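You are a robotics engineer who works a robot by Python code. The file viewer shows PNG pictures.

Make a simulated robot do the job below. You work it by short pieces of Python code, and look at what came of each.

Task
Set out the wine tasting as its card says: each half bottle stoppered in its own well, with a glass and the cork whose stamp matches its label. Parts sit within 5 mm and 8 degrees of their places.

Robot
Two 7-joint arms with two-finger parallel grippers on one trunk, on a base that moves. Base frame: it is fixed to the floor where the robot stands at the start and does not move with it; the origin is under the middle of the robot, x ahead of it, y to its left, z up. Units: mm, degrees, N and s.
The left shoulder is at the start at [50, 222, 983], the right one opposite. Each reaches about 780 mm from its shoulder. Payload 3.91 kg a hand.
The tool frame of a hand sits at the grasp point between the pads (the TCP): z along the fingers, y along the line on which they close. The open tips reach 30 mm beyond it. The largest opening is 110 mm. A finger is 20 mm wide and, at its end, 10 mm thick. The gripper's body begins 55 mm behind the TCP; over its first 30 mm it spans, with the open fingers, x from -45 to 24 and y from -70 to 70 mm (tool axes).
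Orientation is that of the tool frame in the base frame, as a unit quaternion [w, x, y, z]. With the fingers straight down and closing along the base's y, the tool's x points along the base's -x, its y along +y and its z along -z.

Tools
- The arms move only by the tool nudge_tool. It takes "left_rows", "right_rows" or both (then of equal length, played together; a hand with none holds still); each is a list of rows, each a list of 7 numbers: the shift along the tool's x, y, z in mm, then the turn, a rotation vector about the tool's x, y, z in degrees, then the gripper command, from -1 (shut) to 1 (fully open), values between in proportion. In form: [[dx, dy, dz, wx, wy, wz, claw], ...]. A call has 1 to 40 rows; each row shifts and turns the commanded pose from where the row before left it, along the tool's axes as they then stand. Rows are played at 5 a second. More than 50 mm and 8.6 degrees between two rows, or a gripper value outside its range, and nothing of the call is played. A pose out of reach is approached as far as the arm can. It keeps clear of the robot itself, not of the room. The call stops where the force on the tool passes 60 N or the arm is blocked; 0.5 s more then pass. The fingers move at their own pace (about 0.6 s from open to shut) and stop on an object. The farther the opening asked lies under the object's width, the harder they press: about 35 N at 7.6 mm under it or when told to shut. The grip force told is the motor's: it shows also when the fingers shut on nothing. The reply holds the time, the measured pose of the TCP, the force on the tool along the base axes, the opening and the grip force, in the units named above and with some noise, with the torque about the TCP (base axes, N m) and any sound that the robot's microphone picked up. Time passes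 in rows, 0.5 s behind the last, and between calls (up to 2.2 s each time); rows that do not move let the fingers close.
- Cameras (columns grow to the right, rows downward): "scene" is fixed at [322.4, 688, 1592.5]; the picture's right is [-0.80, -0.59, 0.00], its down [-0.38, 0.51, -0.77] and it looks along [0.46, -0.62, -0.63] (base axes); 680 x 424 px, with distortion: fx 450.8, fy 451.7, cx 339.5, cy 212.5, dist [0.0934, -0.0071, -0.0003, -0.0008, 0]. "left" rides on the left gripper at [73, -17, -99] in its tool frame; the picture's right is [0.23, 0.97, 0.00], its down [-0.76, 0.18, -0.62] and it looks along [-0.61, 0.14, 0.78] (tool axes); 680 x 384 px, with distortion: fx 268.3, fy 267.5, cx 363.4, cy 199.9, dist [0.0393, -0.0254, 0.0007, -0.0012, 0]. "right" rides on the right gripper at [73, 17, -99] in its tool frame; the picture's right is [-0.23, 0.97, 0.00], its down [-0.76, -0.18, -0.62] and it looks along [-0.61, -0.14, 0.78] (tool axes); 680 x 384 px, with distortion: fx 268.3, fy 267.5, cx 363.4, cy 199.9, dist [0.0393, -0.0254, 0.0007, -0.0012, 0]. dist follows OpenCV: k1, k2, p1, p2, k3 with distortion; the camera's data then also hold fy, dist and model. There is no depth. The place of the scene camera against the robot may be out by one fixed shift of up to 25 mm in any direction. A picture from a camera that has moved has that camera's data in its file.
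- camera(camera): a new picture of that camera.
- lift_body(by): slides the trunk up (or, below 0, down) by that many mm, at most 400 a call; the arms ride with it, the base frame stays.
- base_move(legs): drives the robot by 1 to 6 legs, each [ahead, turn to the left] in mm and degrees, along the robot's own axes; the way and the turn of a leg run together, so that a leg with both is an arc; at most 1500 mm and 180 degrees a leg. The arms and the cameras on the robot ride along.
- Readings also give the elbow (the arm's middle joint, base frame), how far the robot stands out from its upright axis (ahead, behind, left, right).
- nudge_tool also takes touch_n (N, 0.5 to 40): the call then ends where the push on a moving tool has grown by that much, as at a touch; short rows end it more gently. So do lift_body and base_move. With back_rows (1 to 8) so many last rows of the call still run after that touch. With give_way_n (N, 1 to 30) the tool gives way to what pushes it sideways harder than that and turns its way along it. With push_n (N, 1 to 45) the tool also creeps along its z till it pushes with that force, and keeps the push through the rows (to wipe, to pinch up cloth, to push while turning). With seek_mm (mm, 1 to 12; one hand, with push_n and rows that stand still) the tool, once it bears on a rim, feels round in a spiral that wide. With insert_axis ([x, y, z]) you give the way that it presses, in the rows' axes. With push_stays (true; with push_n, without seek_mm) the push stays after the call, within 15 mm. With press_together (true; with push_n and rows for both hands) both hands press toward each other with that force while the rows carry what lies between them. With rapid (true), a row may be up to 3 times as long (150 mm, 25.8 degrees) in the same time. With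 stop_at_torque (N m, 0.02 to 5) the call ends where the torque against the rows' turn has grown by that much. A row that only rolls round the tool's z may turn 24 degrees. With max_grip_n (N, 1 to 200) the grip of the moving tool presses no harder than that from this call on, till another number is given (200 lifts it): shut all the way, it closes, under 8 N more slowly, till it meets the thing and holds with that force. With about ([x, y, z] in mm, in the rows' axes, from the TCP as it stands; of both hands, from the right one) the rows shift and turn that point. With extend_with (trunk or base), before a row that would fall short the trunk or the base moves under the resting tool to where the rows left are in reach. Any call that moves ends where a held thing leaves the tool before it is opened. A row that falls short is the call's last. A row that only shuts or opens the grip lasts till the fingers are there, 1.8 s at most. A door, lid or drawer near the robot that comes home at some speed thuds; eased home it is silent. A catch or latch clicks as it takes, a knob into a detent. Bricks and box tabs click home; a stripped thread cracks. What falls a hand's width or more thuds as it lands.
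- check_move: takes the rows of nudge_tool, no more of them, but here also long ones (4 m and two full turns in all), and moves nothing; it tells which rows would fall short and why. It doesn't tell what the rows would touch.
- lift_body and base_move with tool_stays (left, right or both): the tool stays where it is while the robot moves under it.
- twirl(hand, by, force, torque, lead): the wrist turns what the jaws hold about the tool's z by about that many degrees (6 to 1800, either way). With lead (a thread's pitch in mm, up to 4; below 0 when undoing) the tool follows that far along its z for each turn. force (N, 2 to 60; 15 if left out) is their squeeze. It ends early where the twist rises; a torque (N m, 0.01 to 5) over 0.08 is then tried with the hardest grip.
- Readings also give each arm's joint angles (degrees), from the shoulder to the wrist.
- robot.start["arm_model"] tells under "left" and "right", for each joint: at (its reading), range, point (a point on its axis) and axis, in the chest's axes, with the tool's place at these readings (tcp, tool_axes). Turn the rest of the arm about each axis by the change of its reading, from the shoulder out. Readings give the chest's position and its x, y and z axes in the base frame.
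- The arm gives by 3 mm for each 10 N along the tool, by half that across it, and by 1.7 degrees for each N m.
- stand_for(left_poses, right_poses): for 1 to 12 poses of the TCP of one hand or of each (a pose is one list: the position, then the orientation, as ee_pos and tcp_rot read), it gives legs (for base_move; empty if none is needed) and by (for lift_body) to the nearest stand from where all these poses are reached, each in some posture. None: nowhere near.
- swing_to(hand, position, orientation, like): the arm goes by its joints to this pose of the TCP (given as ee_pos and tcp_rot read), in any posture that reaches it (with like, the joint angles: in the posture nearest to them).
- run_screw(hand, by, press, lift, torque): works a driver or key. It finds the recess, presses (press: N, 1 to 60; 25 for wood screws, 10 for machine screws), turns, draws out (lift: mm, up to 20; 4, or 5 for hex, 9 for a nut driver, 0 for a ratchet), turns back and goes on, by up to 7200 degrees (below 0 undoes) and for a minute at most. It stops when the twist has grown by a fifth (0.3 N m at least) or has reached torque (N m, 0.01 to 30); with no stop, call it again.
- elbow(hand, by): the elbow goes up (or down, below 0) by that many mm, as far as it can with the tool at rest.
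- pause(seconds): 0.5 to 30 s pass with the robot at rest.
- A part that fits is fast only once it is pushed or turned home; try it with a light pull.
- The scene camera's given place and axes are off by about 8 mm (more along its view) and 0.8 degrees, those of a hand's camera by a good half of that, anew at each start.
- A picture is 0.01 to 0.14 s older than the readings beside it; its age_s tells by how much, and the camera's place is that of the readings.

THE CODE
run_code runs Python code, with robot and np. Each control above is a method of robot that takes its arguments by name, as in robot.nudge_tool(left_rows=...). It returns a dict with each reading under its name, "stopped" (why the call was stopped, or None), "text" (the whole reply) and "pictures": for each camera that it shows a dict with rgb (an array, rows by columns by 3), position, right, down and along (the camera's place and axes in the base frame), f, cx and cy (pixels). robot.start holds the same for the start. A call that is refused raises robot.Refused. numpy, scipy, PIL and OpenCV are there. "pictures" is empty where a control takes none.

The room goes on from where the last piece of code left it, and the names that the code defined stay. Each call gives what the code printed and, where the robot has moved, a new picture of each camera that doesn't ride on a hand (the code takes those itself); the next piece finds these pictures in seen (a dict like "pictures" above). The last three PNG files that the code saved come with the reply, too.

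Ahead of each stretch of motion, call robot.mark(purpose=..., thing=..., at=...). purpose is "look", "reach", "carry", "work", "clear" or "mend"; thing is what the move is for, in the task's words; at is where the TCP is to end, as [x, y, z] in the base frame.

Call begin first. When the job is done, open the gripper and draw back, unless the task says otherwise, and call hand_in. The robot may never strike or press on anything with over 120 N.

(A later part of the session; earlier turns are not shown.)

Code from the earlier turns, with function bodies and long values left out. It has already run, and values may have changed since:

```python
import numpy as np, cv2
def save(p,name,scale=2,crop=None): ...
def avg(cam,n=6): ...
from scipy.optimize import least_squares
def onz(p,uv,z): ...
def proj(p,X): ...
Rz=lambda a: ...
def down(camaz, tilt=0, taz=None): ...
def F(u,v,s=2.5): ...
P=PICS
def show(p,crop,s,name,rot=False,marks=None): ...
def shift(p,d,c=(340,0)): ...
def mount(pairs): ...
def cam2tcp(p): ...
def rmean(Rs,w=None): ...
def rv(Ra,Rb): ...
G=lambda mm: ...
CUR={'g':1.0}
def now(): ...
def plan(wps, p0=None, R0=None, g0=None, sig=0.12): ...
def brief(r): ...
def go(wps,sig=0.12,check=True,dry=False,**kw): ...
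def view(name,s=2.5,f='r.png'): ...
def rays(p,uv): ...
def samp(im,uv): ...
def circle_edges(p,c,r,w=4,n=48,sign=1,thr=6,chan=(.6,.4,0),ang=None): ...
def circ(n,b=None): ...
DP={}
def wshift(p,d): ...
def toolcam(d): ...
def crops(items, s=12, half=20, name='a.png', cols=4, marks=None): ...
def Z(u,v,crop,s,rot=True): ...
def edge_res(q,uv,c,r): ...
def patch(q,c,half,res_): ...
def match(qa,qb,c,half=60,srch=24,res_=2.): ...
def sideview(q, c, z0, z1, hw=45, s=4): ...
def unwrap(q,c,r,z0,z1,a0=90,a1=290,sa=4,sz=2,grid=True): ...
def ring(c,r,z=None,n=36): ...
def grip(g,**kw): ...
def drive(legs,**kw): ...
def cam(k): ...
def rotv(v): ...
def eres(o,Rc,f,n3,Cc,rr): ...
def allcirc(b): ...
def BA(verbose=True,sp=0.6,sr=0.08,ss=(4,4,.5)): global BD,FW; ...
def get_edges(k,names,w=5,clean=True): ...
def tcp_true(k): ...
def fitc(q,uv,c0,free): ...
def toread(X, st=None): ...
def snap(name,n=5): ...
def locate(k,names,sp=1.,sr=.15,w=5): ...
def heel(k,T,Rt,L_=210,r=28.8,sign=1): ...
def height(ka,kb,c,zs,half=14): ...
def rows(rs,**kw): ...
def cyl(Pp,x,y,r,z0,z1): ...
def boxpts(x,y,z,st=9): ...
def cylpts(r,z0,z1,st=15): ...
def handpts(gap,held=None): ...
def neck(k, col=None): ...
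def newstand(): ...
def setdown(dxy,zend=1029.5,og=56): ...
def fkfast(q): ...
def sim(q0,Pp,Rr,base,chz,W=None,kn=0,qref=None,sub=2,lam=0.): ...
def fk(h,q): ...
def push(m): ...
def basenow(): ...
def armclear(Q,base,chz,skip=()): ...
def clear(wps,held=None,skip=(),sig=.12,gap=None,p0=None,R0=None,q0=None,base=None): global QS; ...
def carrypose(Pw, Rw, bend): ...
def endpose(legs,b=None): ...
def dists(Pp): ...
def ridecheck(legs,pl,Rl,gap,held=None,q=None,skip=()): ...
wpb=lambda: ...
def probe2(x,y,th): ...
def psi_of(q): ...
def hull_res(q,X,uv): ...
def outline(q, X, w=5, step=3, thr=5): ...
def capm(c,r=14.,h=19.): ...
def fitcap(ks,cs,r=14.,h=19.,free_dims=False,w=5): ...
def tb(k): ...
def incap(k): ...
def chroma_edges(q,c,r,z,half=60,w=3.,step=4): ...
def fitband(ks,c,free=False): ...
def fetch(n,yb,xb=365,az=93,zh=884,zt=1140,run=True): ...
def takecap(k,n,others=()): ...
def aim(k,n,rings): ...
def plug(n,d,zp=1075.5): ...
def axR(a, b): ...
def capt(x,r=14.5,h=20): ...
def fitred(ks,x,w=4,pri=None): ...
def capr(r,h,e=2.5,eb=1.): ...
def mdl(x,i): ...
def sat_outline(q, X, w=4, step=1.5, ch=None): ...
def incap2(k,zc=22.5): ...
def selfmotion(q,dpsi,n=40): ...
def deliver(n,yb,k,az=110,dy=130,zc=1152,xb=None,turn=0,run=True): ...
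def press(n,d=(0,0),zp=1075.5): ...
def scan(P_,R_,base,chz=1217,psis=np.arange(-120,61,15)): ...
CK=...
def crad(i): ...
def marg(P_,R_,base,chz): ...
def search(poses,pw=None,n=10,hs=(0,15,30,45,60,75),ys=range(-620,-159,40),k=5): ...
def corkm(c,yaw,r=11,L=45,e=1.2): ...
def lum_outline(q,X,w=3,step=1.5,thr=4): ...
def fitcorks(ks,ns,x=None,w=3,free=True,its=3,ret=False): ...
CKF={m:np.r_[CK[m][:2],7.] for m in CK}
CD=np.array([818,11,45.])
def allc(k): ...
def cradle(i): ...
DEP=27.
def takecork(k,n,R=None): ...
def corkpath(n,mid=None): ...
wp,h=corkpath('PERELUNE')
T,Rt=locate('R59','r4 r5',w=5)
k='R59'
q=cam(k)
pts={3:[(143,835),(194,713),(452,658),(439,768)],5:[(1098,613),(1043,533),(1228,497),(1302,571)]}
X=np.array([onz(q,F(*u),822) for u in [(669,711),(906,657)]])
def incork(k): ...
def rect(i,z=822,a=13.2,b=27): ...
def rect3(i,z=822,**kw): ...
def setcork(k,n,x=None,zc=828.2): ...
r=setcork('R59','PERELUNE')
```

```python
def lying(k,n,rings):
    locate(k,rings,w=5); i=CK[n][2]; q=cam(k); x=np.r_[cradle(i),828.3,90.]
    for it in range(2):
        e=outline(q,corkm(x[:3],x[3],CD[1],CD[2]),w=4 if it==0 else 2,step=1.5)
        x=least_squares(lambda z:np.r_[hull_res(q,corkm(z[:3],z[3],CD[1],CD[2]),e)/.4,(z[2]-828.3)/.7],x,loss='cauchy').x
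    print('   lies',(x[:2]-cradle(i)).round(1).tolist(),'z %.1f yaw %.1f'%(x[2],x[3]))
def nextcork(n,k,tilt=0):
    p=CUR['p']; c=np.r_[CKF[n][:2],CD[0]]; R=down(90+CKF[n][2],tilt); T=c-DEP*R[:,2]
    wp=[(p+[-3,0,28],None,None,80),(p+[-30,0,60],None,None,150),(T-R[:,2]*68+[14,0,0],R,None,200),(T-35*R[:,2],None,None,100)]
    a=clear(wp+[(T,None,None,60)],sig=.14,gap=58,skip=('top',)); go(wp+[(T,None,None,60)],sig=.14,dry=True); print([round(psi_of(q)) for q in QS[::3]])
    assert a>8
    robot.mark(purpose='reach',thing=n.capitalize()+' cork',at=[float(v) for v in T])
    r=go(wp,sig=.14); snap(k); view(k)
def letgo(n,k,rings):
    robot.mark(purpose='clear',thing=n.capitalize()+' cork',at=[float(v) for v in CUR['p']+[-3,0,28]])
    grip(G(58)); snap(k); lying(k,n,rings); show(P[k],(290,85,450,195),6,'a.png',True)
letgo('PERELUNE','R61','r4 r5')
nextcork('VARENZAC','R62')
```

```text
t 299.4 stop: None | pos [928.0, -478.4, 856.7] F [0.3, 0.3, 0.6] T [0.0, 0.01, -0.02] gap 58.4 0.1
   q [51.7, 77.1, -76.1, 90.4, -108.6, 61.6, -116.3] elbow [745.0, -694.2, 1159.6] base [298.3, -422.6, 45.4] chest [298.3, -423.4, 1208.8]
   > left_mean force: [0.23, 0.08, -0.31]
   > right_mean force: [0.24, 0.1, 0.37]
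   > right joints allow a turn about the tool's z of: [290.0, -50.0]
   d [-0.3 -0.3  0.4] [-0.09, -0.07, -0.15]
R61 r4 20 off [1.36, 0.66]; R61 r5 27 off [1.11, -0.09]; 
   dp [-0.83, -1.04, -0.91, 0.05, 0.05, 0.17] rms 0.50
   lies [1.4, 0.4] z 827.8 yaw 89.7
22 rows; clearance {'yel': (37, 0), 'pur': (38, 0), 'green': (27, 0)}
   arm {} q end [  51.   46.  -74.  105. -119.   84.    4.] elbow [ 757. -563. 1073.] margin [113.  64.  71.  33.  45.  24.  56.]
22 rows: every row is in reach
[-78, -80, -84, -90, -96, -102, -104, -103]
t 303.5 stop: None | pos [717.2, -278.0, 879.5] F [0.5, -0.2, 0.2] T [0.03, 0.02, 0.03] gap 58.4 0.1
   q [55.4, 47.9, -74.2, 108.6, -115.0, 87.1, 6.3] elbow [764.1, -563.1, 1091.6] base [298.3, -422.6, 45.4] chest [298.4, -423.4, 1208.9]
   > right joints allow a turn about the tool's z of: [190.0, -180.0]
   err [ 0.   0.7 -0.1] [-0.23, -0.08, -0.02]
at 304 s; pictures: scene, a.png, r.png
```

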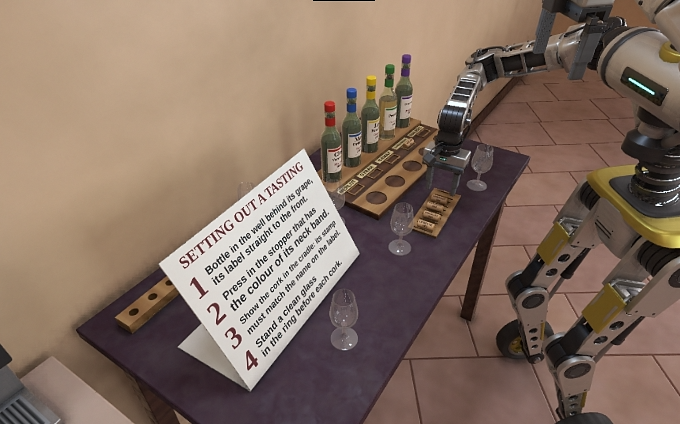

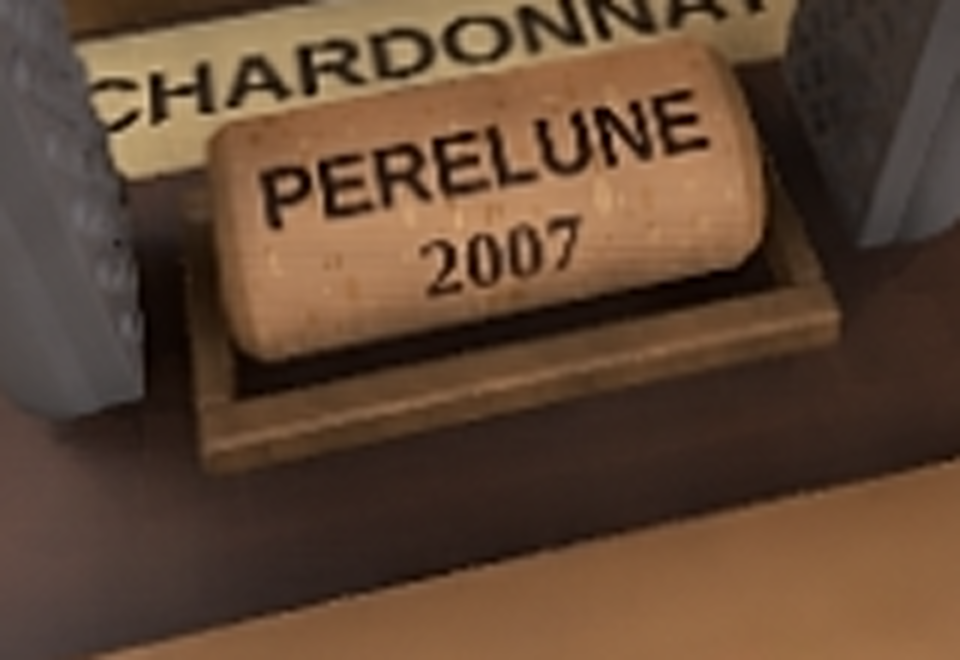

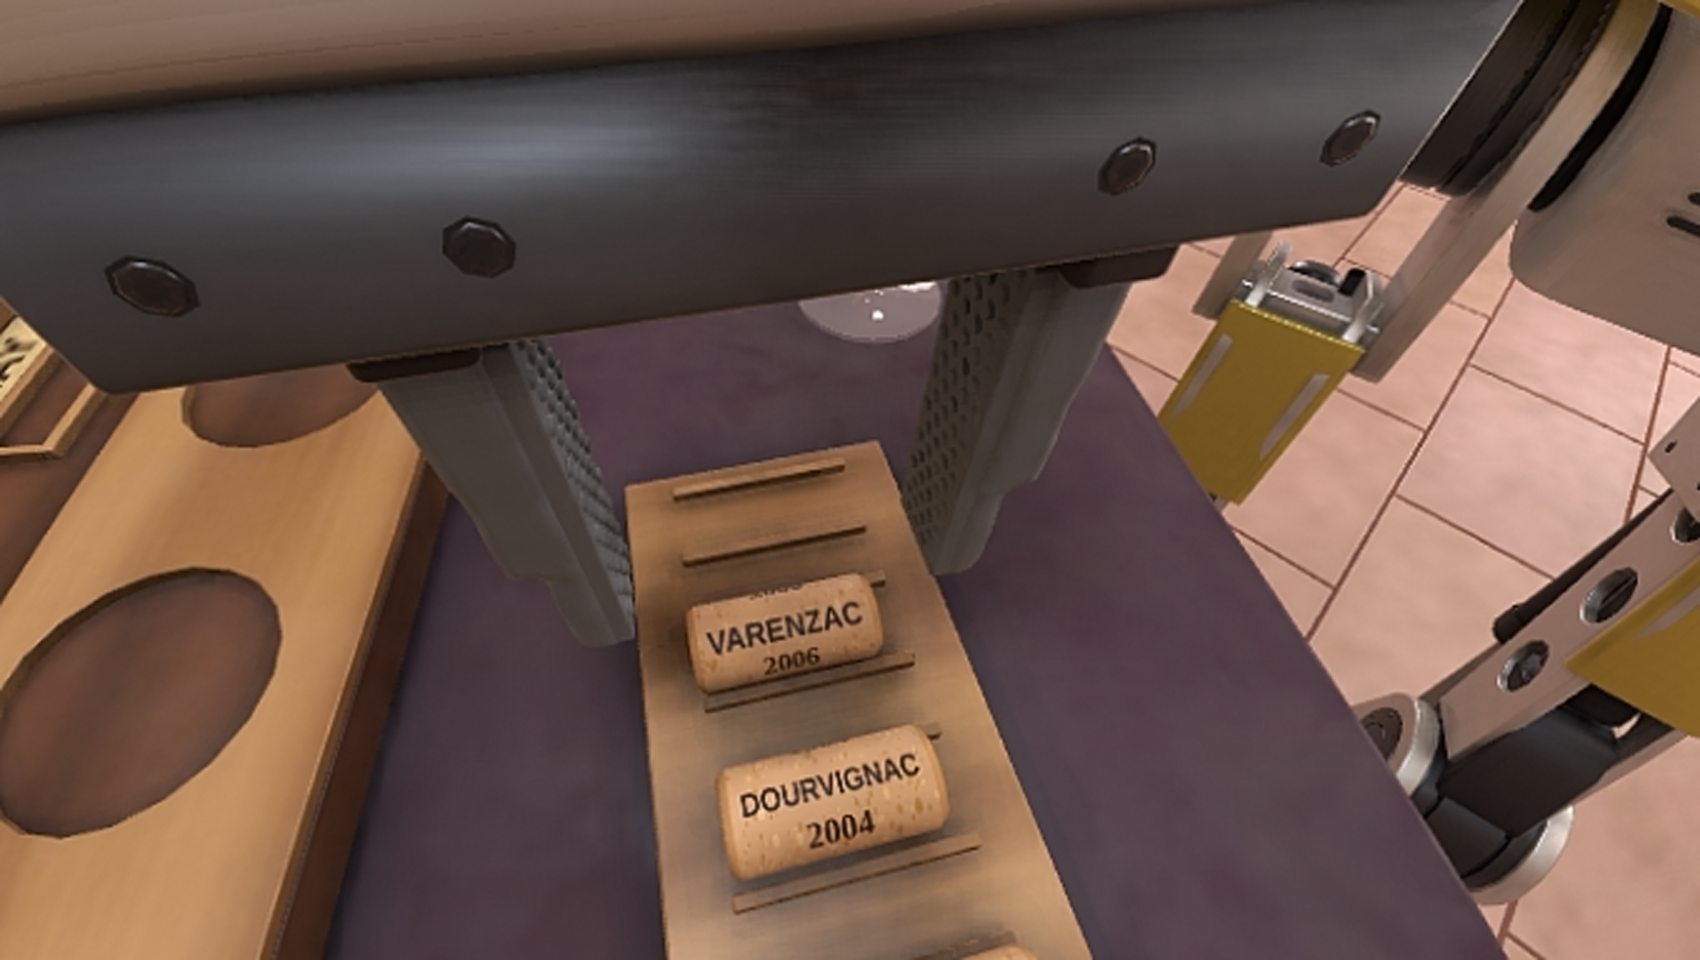

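```python
P['S6']=avg('scene',12); show(P['S6'],(315,50,425,190),7,'a.png')
L=avg('left',6); save(L['rgb'],'b.png',2)
T,Rt=locate('R62','r3',w=4); fitcorks(['R62'],['VARENZAC','DOURVIGNAC'],w=3,free=False)
```

```text
R62 r3 21 off [-1.51, 0.17]; 
   dp [0.73, 0.16, 0.36, -0.01, -0.05, 0.05] rms 0.24
   corks {'VARENZAC': [716.7, -278.1, 7.1], 'DOURVIGNAC': [710.8, -241.6, 7.3]} [818.66, 10.08, 43.89] rms 0.16
at 304 s; pictures: a.png, b.png
```

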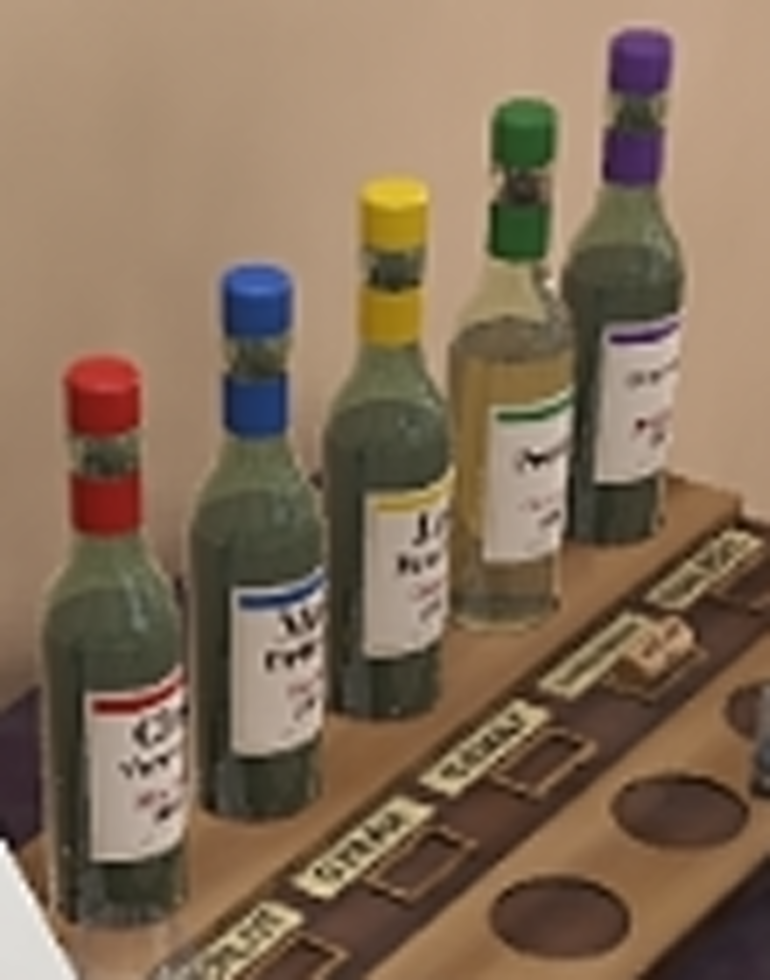

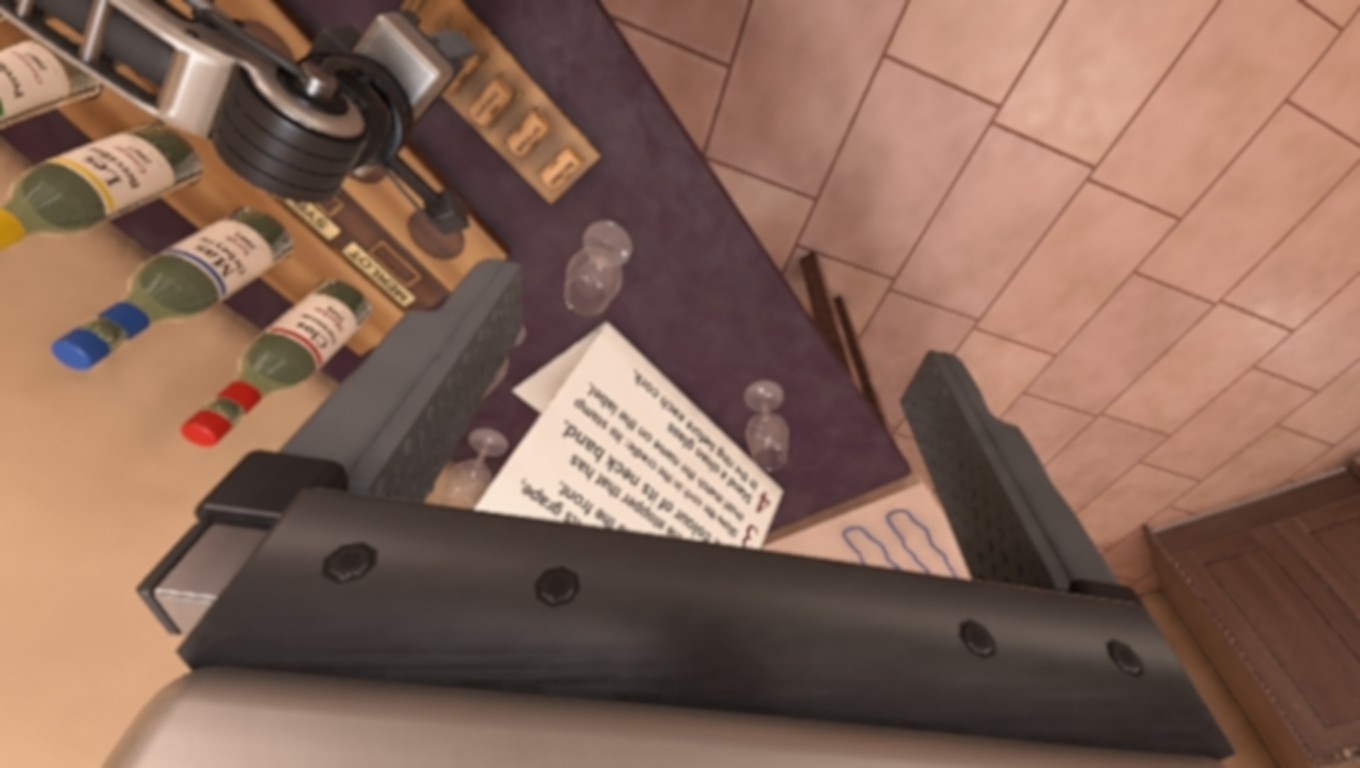

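```python
CD[:]=[817.8,10.12,43.9]
def fit1(k,n):
    q=cam(k); x=CKF[n].copy(); m=lambda z:corkm(np.r_[z[:2],CD[0]],z[2],*CD[1:])
    for it in range(2):
        e=outline(q,m(x),w=4 if it==0 else 2,step=1.5); s=least_squares(lambda z:hull_res(q,m(z),e)/.4,x,loss='cauchy'); x=s.x
    print('   ',n,x.round(1),'was',CKF[n].round(1),'rms %.2f'%(.4*np.sqrt(np.median(s.fun**2)))); assert np.hypot(*(x-CKF[n])[:2])<4; CKF[n]=x
def carrycork(n,k,k2):
    fit1(k,n); assert takecork(k,n)
    wp,h=corkpath(n); full=wp+[(h-[0,0,24],None,None,60)]; a=clear(full,'c',gap=44,sig=.14,skip=('top',)); print([round(psi_of(q)) for q in QS[::3]]); go(full,sig=.14,dry=True)
    assert a>8
    robot.mark(purpose='carry',thing=n.capitalize()+' cork',at=[float(v) for v in h-[0,0,24]])
    r=go(wp,sig=.14); snap(k2); view(k2)
carrycork('VARENZAC','R62','R63')
```

```text
VARENZAC [ 716.6 -278.5    7.1] was [ 716.7 -278.1    7.1] rms 0.18
t 305.0 stop: None | pos [716.5, -277.6, 845.2] F [-0.4, 0.2, 0.2] T [-0.01, 0.03, 0.04] gap 58.4 0.0
   q [52.3, 46.3, -76.1, 104.8, -118.4, 83.0, 5.3] elbow [759.3, -558.8, 1078.3] base [298.3, -422.6, 45.4] chest [298.3, -423.4, 1208.9]
   > right joints allow a turn about the tool's z of: [200.0, -180.0]
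   err [0.4 0.9 0.4] [-0.15, 0.01, -0.12]
t 306.4 stop: None | pos [716.5, -277.6, 845.0] F [-0.1, 0.1, -0.8] T [-0.03, 0.03, -0.01] gap 43.4 9.9
   q [52.3, 46.3, -76.1, 104.8, -118.5, 83.0, 5.3] elbow [759.3, -558.8, 1078.3] base [298.3, -422.6, 45.4] chest [298.3, -423.4, 1208.9]
   > left_mean force: [0.01, 0.28, 0.01]
   > right_mean force: [-0.09, -0.12, 0.12]
   > right joints allow a turn about the tool's z of: [200.0, -180.0]
   d [0.2 0.5 0.1] [-0.08, 0.0, -0.06]
22 rows; clearance {'g4': (35, 21), 'blue': (37, 21), 'red': (27, 21)}
   arm {} q end [  70.   21.  -81.   36. -111.   71. -116.] elbow [ 743. -414. 1115.] margin [97. 44. 66. 34. 46. 25. 56.]
[-102, -102, -102, -101, -99, -98, -97, -97]
22 rows: every row is in reach
t 310.8 stop: None | pos [928.5, -180.3, 877.5] F [0.0, 0.0, 0.7] T [-0.02, -0.02, 0.0] gap 43.4 9.4
   q [72.0, 23.2, -81.2, 41.2, -111.4, 74.5, -114.3] elbow [747.4, -422.0, 1123.1] base [298.2, -422.6, 45.4] chest [298.3, -423.5, 1208.9]
   > right joints allow a turn about the tool's z of: [290.0, -60.0]
   err [ 0.2 -0.8 -1.2] [0.1, 0.09, 0.07]
at 311 s; pictures: scene, r.png
```

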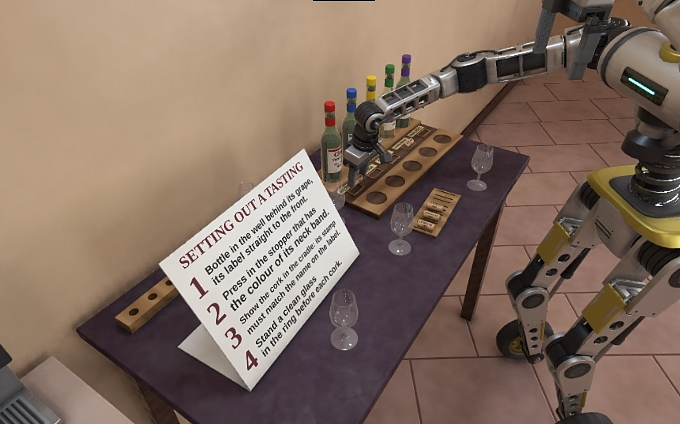

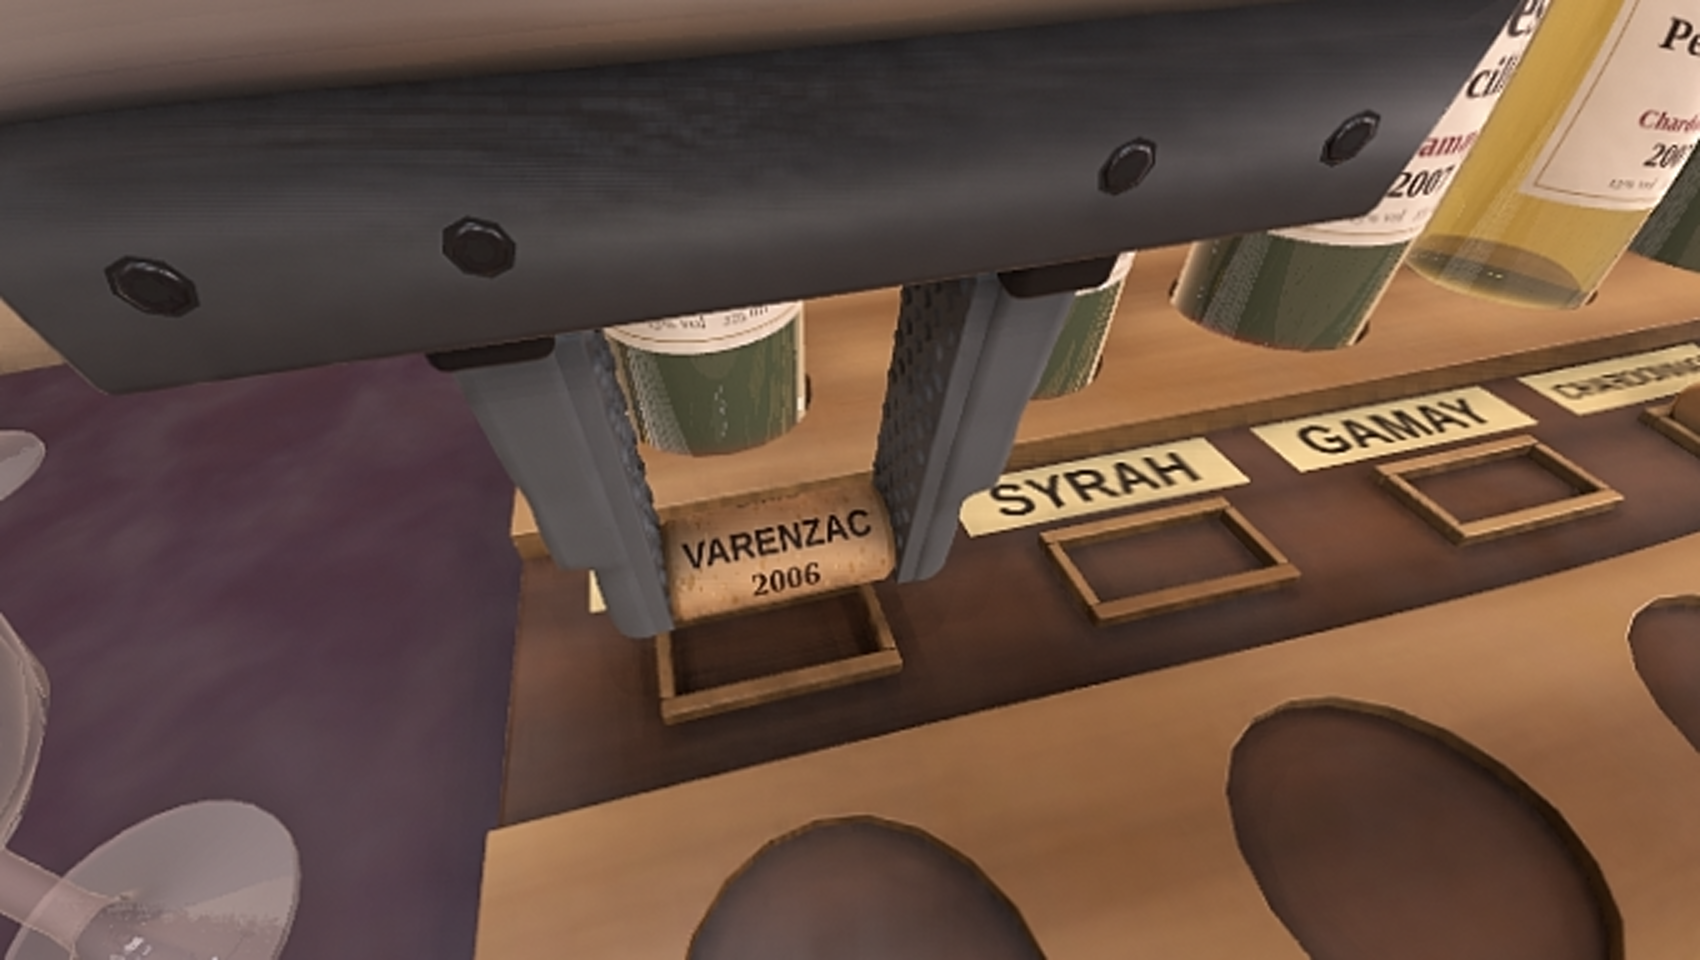

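```python
locate('R63','r1 r2',w=5)
r=setcork('R63','VARENZAC',zc=827.4); print(r['right_ft_force']); snap('R64')
show(P['R64'],(300,90,440,190),7,'a.png',True)
```

```text
R63 r1 17 off [1.53, 1.39]; R63 r2 30 off [1.47, 0.79]; 
   dp [-1.1, -1.61, -0.79, 0.01, 0.04, 0.04] rms 0.32
   cork in tb [-1.59, 0.14, -26.47, 90.12]
   cork [ 933.2 -181.6  851.8] shift [  0.    2.3 -24.4] yaw 89.7
t 313.0 stop: stopped in row 8 (right hand): the force on the tool changed by as much as was asked; the commanded pose now lies on the row's line, as far along as the tool got | pos [928.2, -176.8, 855.7] F [0.1, -0.4, 0.4] T [0.03, 0.0, 0.03] gap 43.0 10.5
   q [70.5, 20.1, -81.4, 35.2, -111.3, 71.5, -116.5] elbow [743.4, -407.2, 1117.1] base [298.3, -422.6, 45.4] chest [298.3, -423.5, 1208.9]
   > right joints allow a turn about the tool's z of: [290.0, -50.0]
   > stopped in row 8 (right hand): the force on the tool changed by as much as was asked; the commanded pose now lies on the row's line, as far along as the tool got
   err [-0.3 -0.1  1.6] [0.08, -0.01, 0.05]
[0.1, -0.4, 0.4]
at 313 s; pictures: scene, a.png
```

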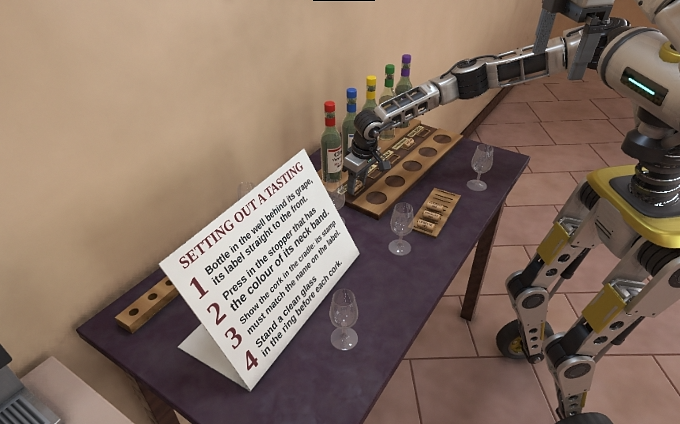

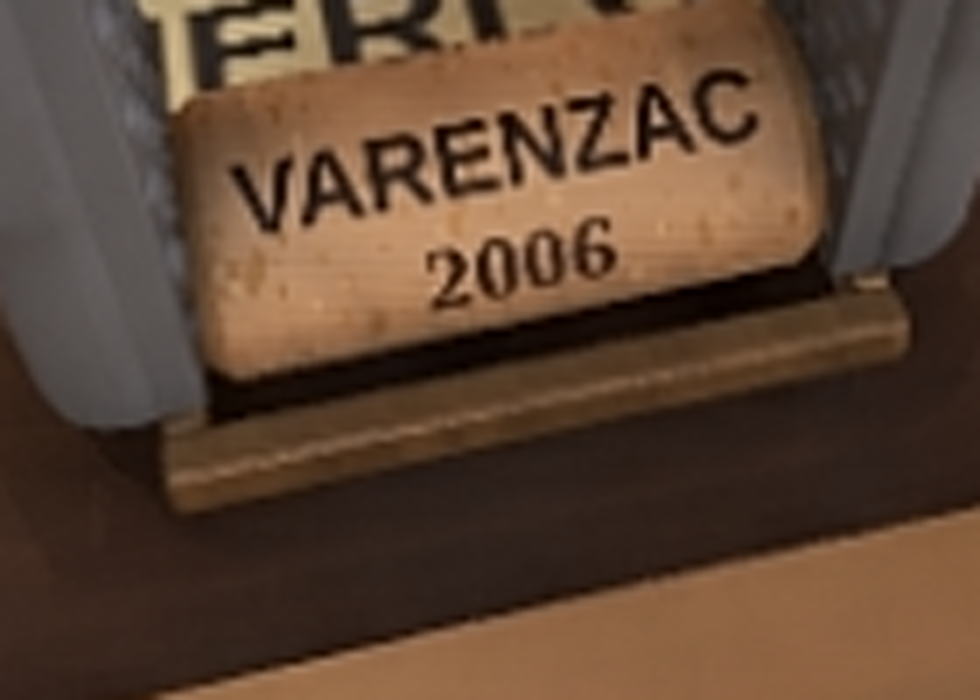

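```python
letgo('VARENZAC','R65','r1 r2')
nextcork('DOURVIGNAC','R66')
DP['R66']=DP['R62'].copy()
view('R66',1.5,'b.png')
carrycork('DOURVIGNAC','R66','R67')
```

```text
t 313.6 stop: None | pos [928.1, -176.8, 855.7] F [0.2, -0.5, -0.8] T [-0.03, 0.0, -0.02] gap 58.5 0.0
   q [70.4, 20.1, -81.4, 35.3, -111.3, 71.5, -116.5] elbow [741.6, -411.2, 1116.4] base [298.3, -422.6, 45.4] chest [298.3, -423.4, 1208.9]
   > left_mean force: [-0.11, 0.11, -0.5]
   > right_mean force: [-0.01, -0.25, -0.08]
   > right joints allow a turn about the tool's z of: [290.0, -50.0]
   d [-0.1  0.  -0. ] [-0.0, 0.0, -0.01]
R65 r1 21 off [0.56, 0.91]; R65 r2 27 off [0.57, 0.8]; 
   dp [-0.41, -1.06, -0.11, 0.04, 0.04, 0.03] rms 0.45
   lies [1.1, 0.5] z 827.8 yaw 89.7
22 rows; clearance {'g4': (33, 2), 'blue': (38, 0), 'red': (27, 0)}
   arm {} q end [  54.   39.  -76.   99. -118.   84.    5.] elbow [ 756. -525. 1072.] margin [96. 43. 66. 33. 46. 23. 56.]
22 rows: every row is in reach
[-97, -97, -98, -100, -102, -104, -105, -104]
t 317.7 stop: None | pos [711.8, -241.2, 880.4] F [0.0, -0.2, -0.9] T [0.01, 0.03, -0.03] gap 58.5 0.1
   q [57.8, 41.0, -75.1, 102.5, -114.7, 88.0, 6.7] elbow [764.3, -525.0, 1089.2] base [298.3, -422.6, 45.4] chest [298.4, -423.4, 1208.9]
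   > right joints allow a turn about the tool's z of: [190.0, -180.0]
   err [0.8 0.4 0.1] [0.02, 0.25, 0.03]
    DOURVIGNAC [ 711.2 -241.3    7.6] was [ 710.8 -241.6    7.3] rms 0.18
t 319.3 stop: None | pos [709.0, -241.9, 845.2] F [0.0, -0.4, 0.3] T [-0.04, 0.01, 0.0] gap 58.5 0.1
   q [54.7, 39.7, -76.9, 99.0, -117.9, 83.9, 5.6] elbow [754.8, -524.3, 1073.9] base [298.2, -422.6, 45.4] chest [298.3, -423.4, 1208.9]
   > right joints allow a turn about the tool's z of: [200.0, -180.0]
   err [-1.  -0.3  1. ] [-0.01, 0.13, 0.01]
t 320.9 stop: None | pos [709.1, -242.2, 845.3] F [1.5, -0.3, 0.2] T [-0.02, 0.0, -0.01] gap 43.4 10.1
   q [54.7, 39.8, -76.9, 99.0, -117.8, 83.9, 5.6] elbow [757.2, -528.6, 1075.5] base [298.3, -422.6, 45.4] chest [298.4, -423.4, 1208.9]
   > left_mean force: [0.24, 0.22, 0.03]
   > right_mean force: [0.06, -0.15, 0.05]
   > right joints allow a turn about the tool's z of: [200.0, -180.0]
   d [-0.4 -0.4  0.5] [-0.0, 0.07, 0.01]
22 rows; clearance {'g3': (40, 9), 'pur': (27, 19), 'green': (38, 19)}
   arm {} q end [  50.   90.  -84.   92. -100.   50. -127.] elbow [ 714. -743. 1199.] margin [110.  49.  63.  29.  46.  25.  44.]
[-104, -104, -101, -92, -81, -71, -67, -65]
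22 rows: every row is in reach
t 325.2 stop: None | pos [927.3, -580.1, 879.0] F [0.1, -0.7, -0.1] T [0.02, -0.01, 0.01] gap 43.4 10.2
   q [48.3, 92.7, -77.9, 93.8, -99.1, 54.0, -128.2] elbow [711.2, -749.2, 1209.7] base [298.2, -422.6, 45.4] chest [298.4, -423.4, 1208.9]
   > right joints allow a turn about the tool's z of: [300.0, -40.0]
   err [ 0.4 -0.8  0.4] [0.09, 0.24, -0.05]
at 325 s; pictures: scene, a.png, b.png, r.png
```

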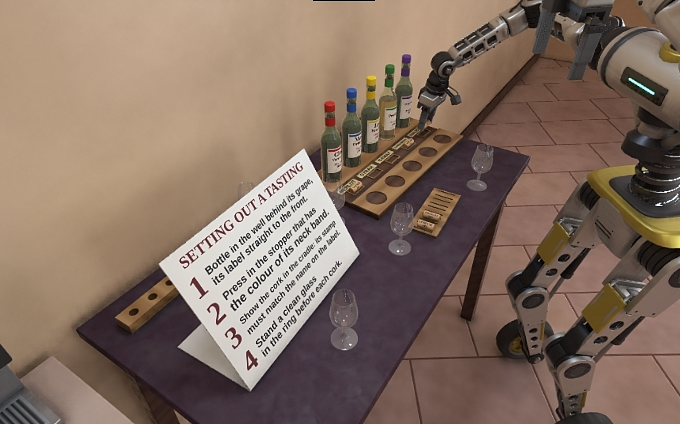

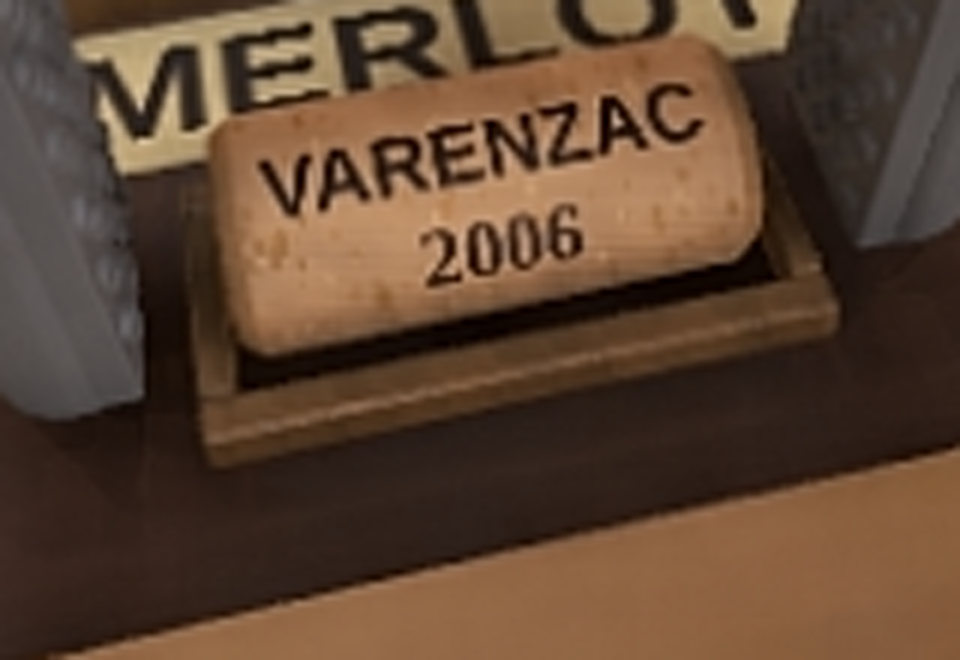

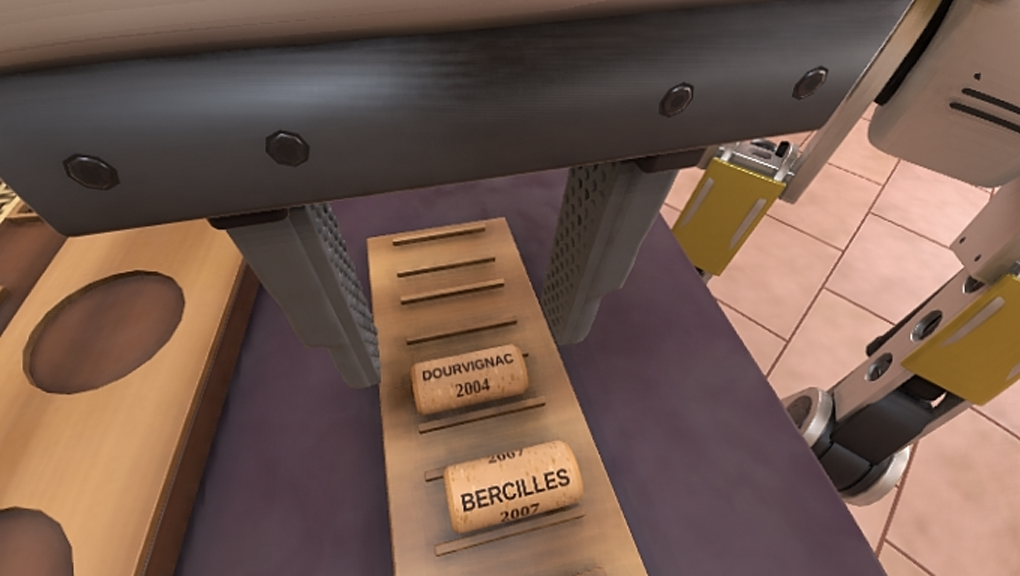

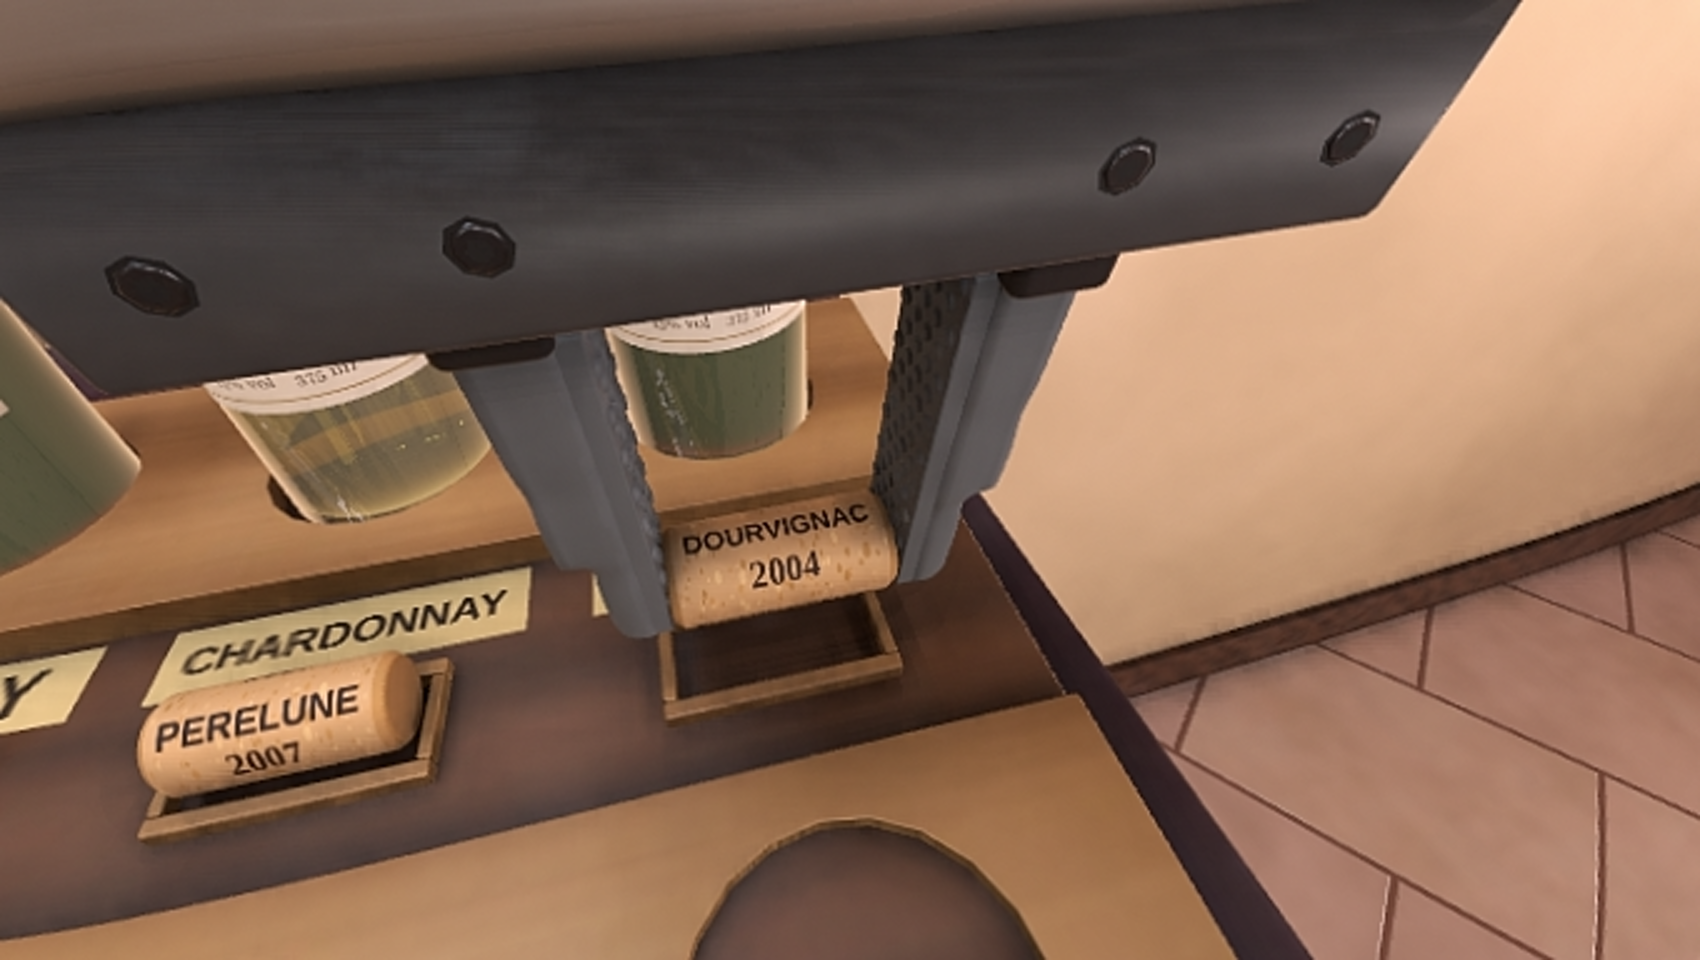

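```python
locate('R67','r5',w=5)
X=np.array([onz(cam('R67'),F(*u),822) for u in [(664,711),(901,657)]]); print('front corners',X[:,:2]-cradle(5))
show(P['R67'],(300,80,440,190),6,'b.png',True,proj(cam('R67'),np.vstack([rect3(5),rect3(5,a=9.7,b=23.5)])))
if abs((X[:,1]-cradle(5)[1]).mean())<1:
    r=setcork('R67','DOURVIGNAC',zc=827.4); print(r['right_ft_force']); snap('R68')
    show(P['R68'],(300,90,440,190),7,'a.png',True)
```

```text
R67 r5 17 off [1.19, 1.09]; 
   dp [-1.03, -0.97, -0.07, -0.04, 0.04, -0.01] rms 0.58
front corners [[-11.5  26.7]
 [-11.5 -26.5]]
   cork in tb [0.44, 0.04, -26.26, 89.9]
   cork [ 929.5 -581.   853.2] shift [  1.9   1.7 -25.8] yaw 89.7
t 327.4 stop: stopped in row 8 (right hand): the force on the tool changed by as much as was asked; the commanded pose now lies on the row's line, as far along as the tool got | pos [928.1, -576.6, 855.5] F [-0.4, 0.5, 0.6] T [0.01, 0.01, 0.02] gap 43.4 9.9
   q [46.5, 89.9, -79.1, 91.2, -100.1, 51.1, -127.5] elbow [712.1, -739.5, 1198.1] base [298.3, -422.6, 45.4] chest [298.3, -423.4, 1208.9]
   > right joints allow a turn about the tool's z of: [300.0, -40.0]
   > stopped in row 8 (right hand): the force on the tool changed by as much as was asked; the commanded pose now lies on the row's line, as far along as the tool got
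   err [-0.8  1.   1.8] [0.02, 0.11, 0.04]
[-0.4, 0.5, 0.6]
at 327 s; pictures: scene, b.png, a.png
```

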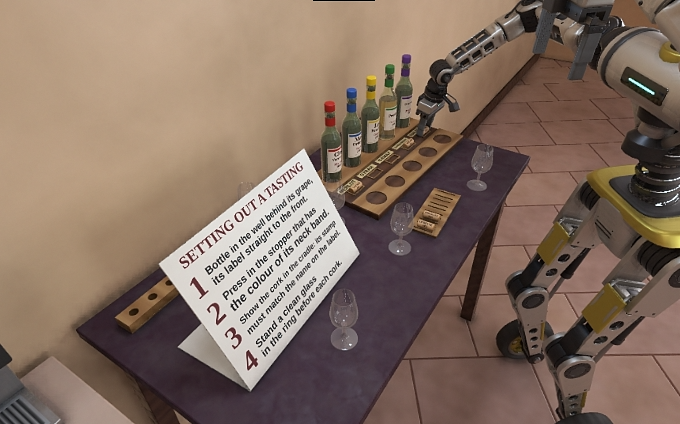

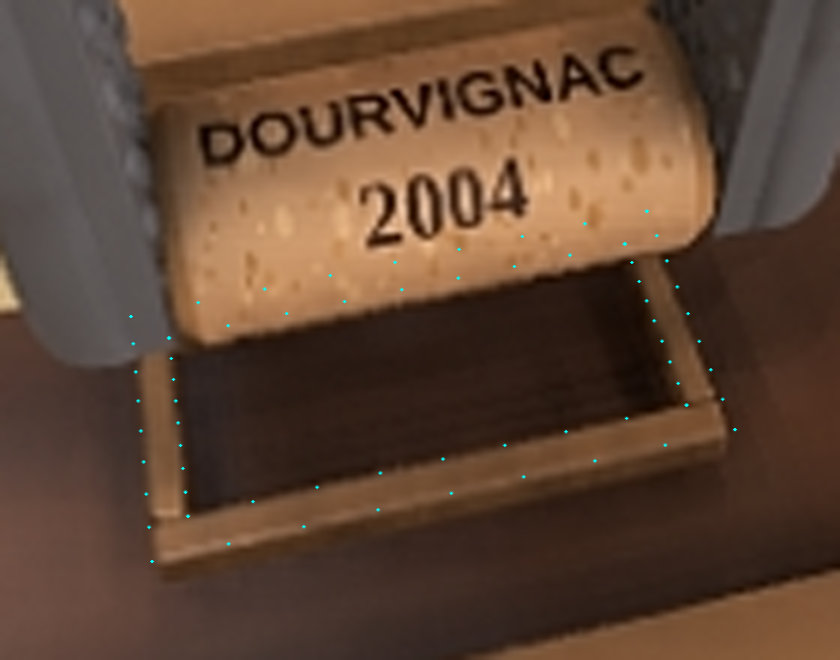

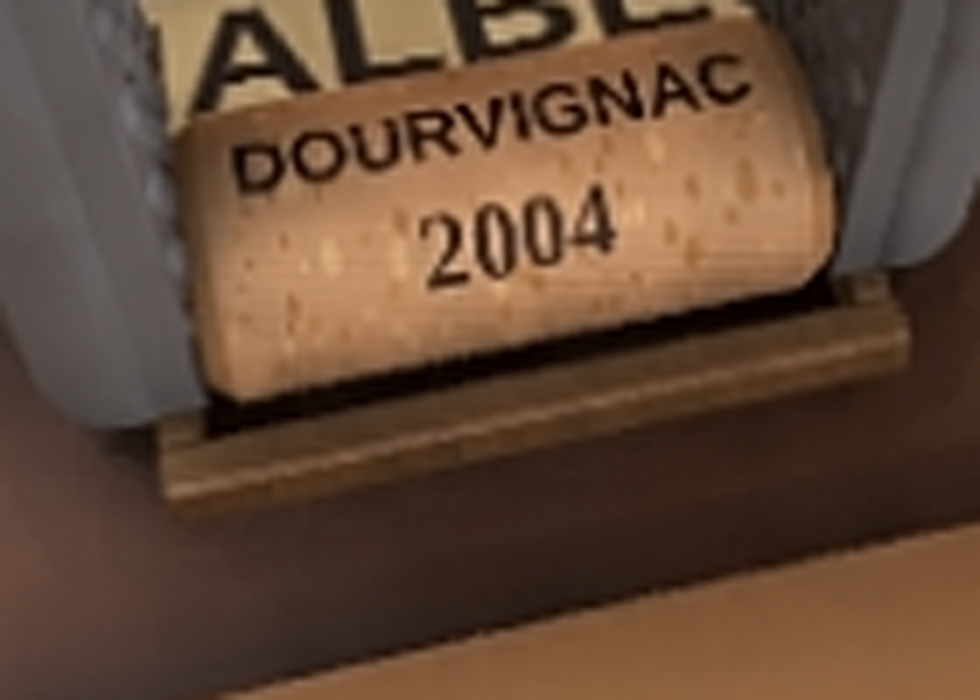

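```python
letgo('DOURVIGNAC','R69','r5')
nextcork('BERCILLES','R70',tilt=-5)
DP['R70']=DP['R62'].copy()
view('R70',1.5,'b.png')
carrycork('BERCILLES','R70','R71')
```

```text
t 327.9 stop: None | pos [928.1, -576.6, 855.5] F [-1.1, -0.3, 0.5] T [-0.01, 0.02, -0.04] gap 58.4 0.2
   q [46.5, 89.9, -79.1, 91.2, -100.1, 51.1, -127.4] elbow [712.1, -739.5, 1198.1] base [298.3, -422.6, 45.4] chest [298.4, -423.4, 1208.9]
   > left_mean force: [0.19, -0.12, 0.09]
   > right_mean force: [-0.22, 0.16, 0.51]
   > right joints allow a turn about the tool's z of: [300.0, -40.0]
   d [-0.  0. -0.] [-0.0, 0.0, -0.0]
R69 r5 20 off [0.72, 1.71]; 
   dp [-0.7, -1.58, 0.1, -0.04, 0.03, -0.01] rms 0.56
   lies [0.9, 0.5] z 828.0 yaw 89.8
22 rows; clearance {'g2': (17, 21), 'pur': (26, 0), 'green': (36, 0)}
   arm {} q end [  53.   35.  -73.   96. -121.   82.    5.] elbow [ 746. -506. 1059.] margin [112.  50.  68.  30.  43.  26.  45.]
22 rows: every row is in reach
[-66, -67, -73, -85, -97, -107, -109, -109]
t 332.0 stop: None | pos [700.4, -207.4, 880.2] F [-0.2, 0.6, 0.4] T [-0.02, 0.04, 0.01] gap 58.4 0.1
   q [55.2, 36.6, -71.0, 100.0, -117.9, 86.6, 6.2] elbow [754.7, -510.2, 1071.1] base [298.3, -422.6, 45.4] chest [298.6, -422.7, 1207.5]
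   > right joints allow a turn about the tool's z of: [200.0, -180.0]
   err [-0.2  0.   0.7] [-0.0, -0.1, 0.05]
    BERCILLES [ 699.4 -201.     7.1] was [ 700.1 -202.3    7.4] rms 0.13
t 333.4 stop: None | pos [699.7, -204.6, 844.9] F [-0.2, -0.3, 0.0] T [0.0, 0.01, 0.0] gap 58.4 0.1
   q [52.5, 34.8, -72.9, 95.6, -120.9, 82.3, 4.9] elbow [745.6, -502.2, 1060.1] base [298.3, -422.6, 45.4] chest [298.6, -422.7, 1207.5]
   > right joints allow a turn about the tool's z of: [200.0, -180.0]
   err [ 0.7 -0.8  0.4] [-0.03, 0.01, -0.03]
t 334.4 stop: None | pos [699.8, -204.6, 844.9] F [-0.3, -0.8, -0.4] T [0.03, -0.03, 0.02] gap 51.4 10.5
   q [52.5, 34.8, -72.9, 95.7, -121.0, 82.3, 4.9] elbow [745.6, -502.2, 1060.1] base [298.2, -422.6, 45.4] chest [298.5, -422.7, 1207.5]
   > left_mean force: [-0.32, 0.02, 0.06]
   > right_mean force: [0.08, -0.01, -0.02]
   > right joints allow a turn about the tool's z of: [200.0, -180.0]
   d [ 0.5 -0.7  0.2] [-0.11, 0.0, -0.12]
Traceback (most recent call last):
  File "code126", line 5, in <module>
    carrycork('BERCILLES','R70','R71')
    ~~~~~~~~~^^^^^^^^^^^^^^^^^^^^^^^^^
  File "code122", line 8, in carrycork
    fit1(k,n); assert takecork(k,n)
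                      ~~~~~~~~^^^^^
AssertionError
at 334 s; pictures: scene, a.png, r.png, b.png
```

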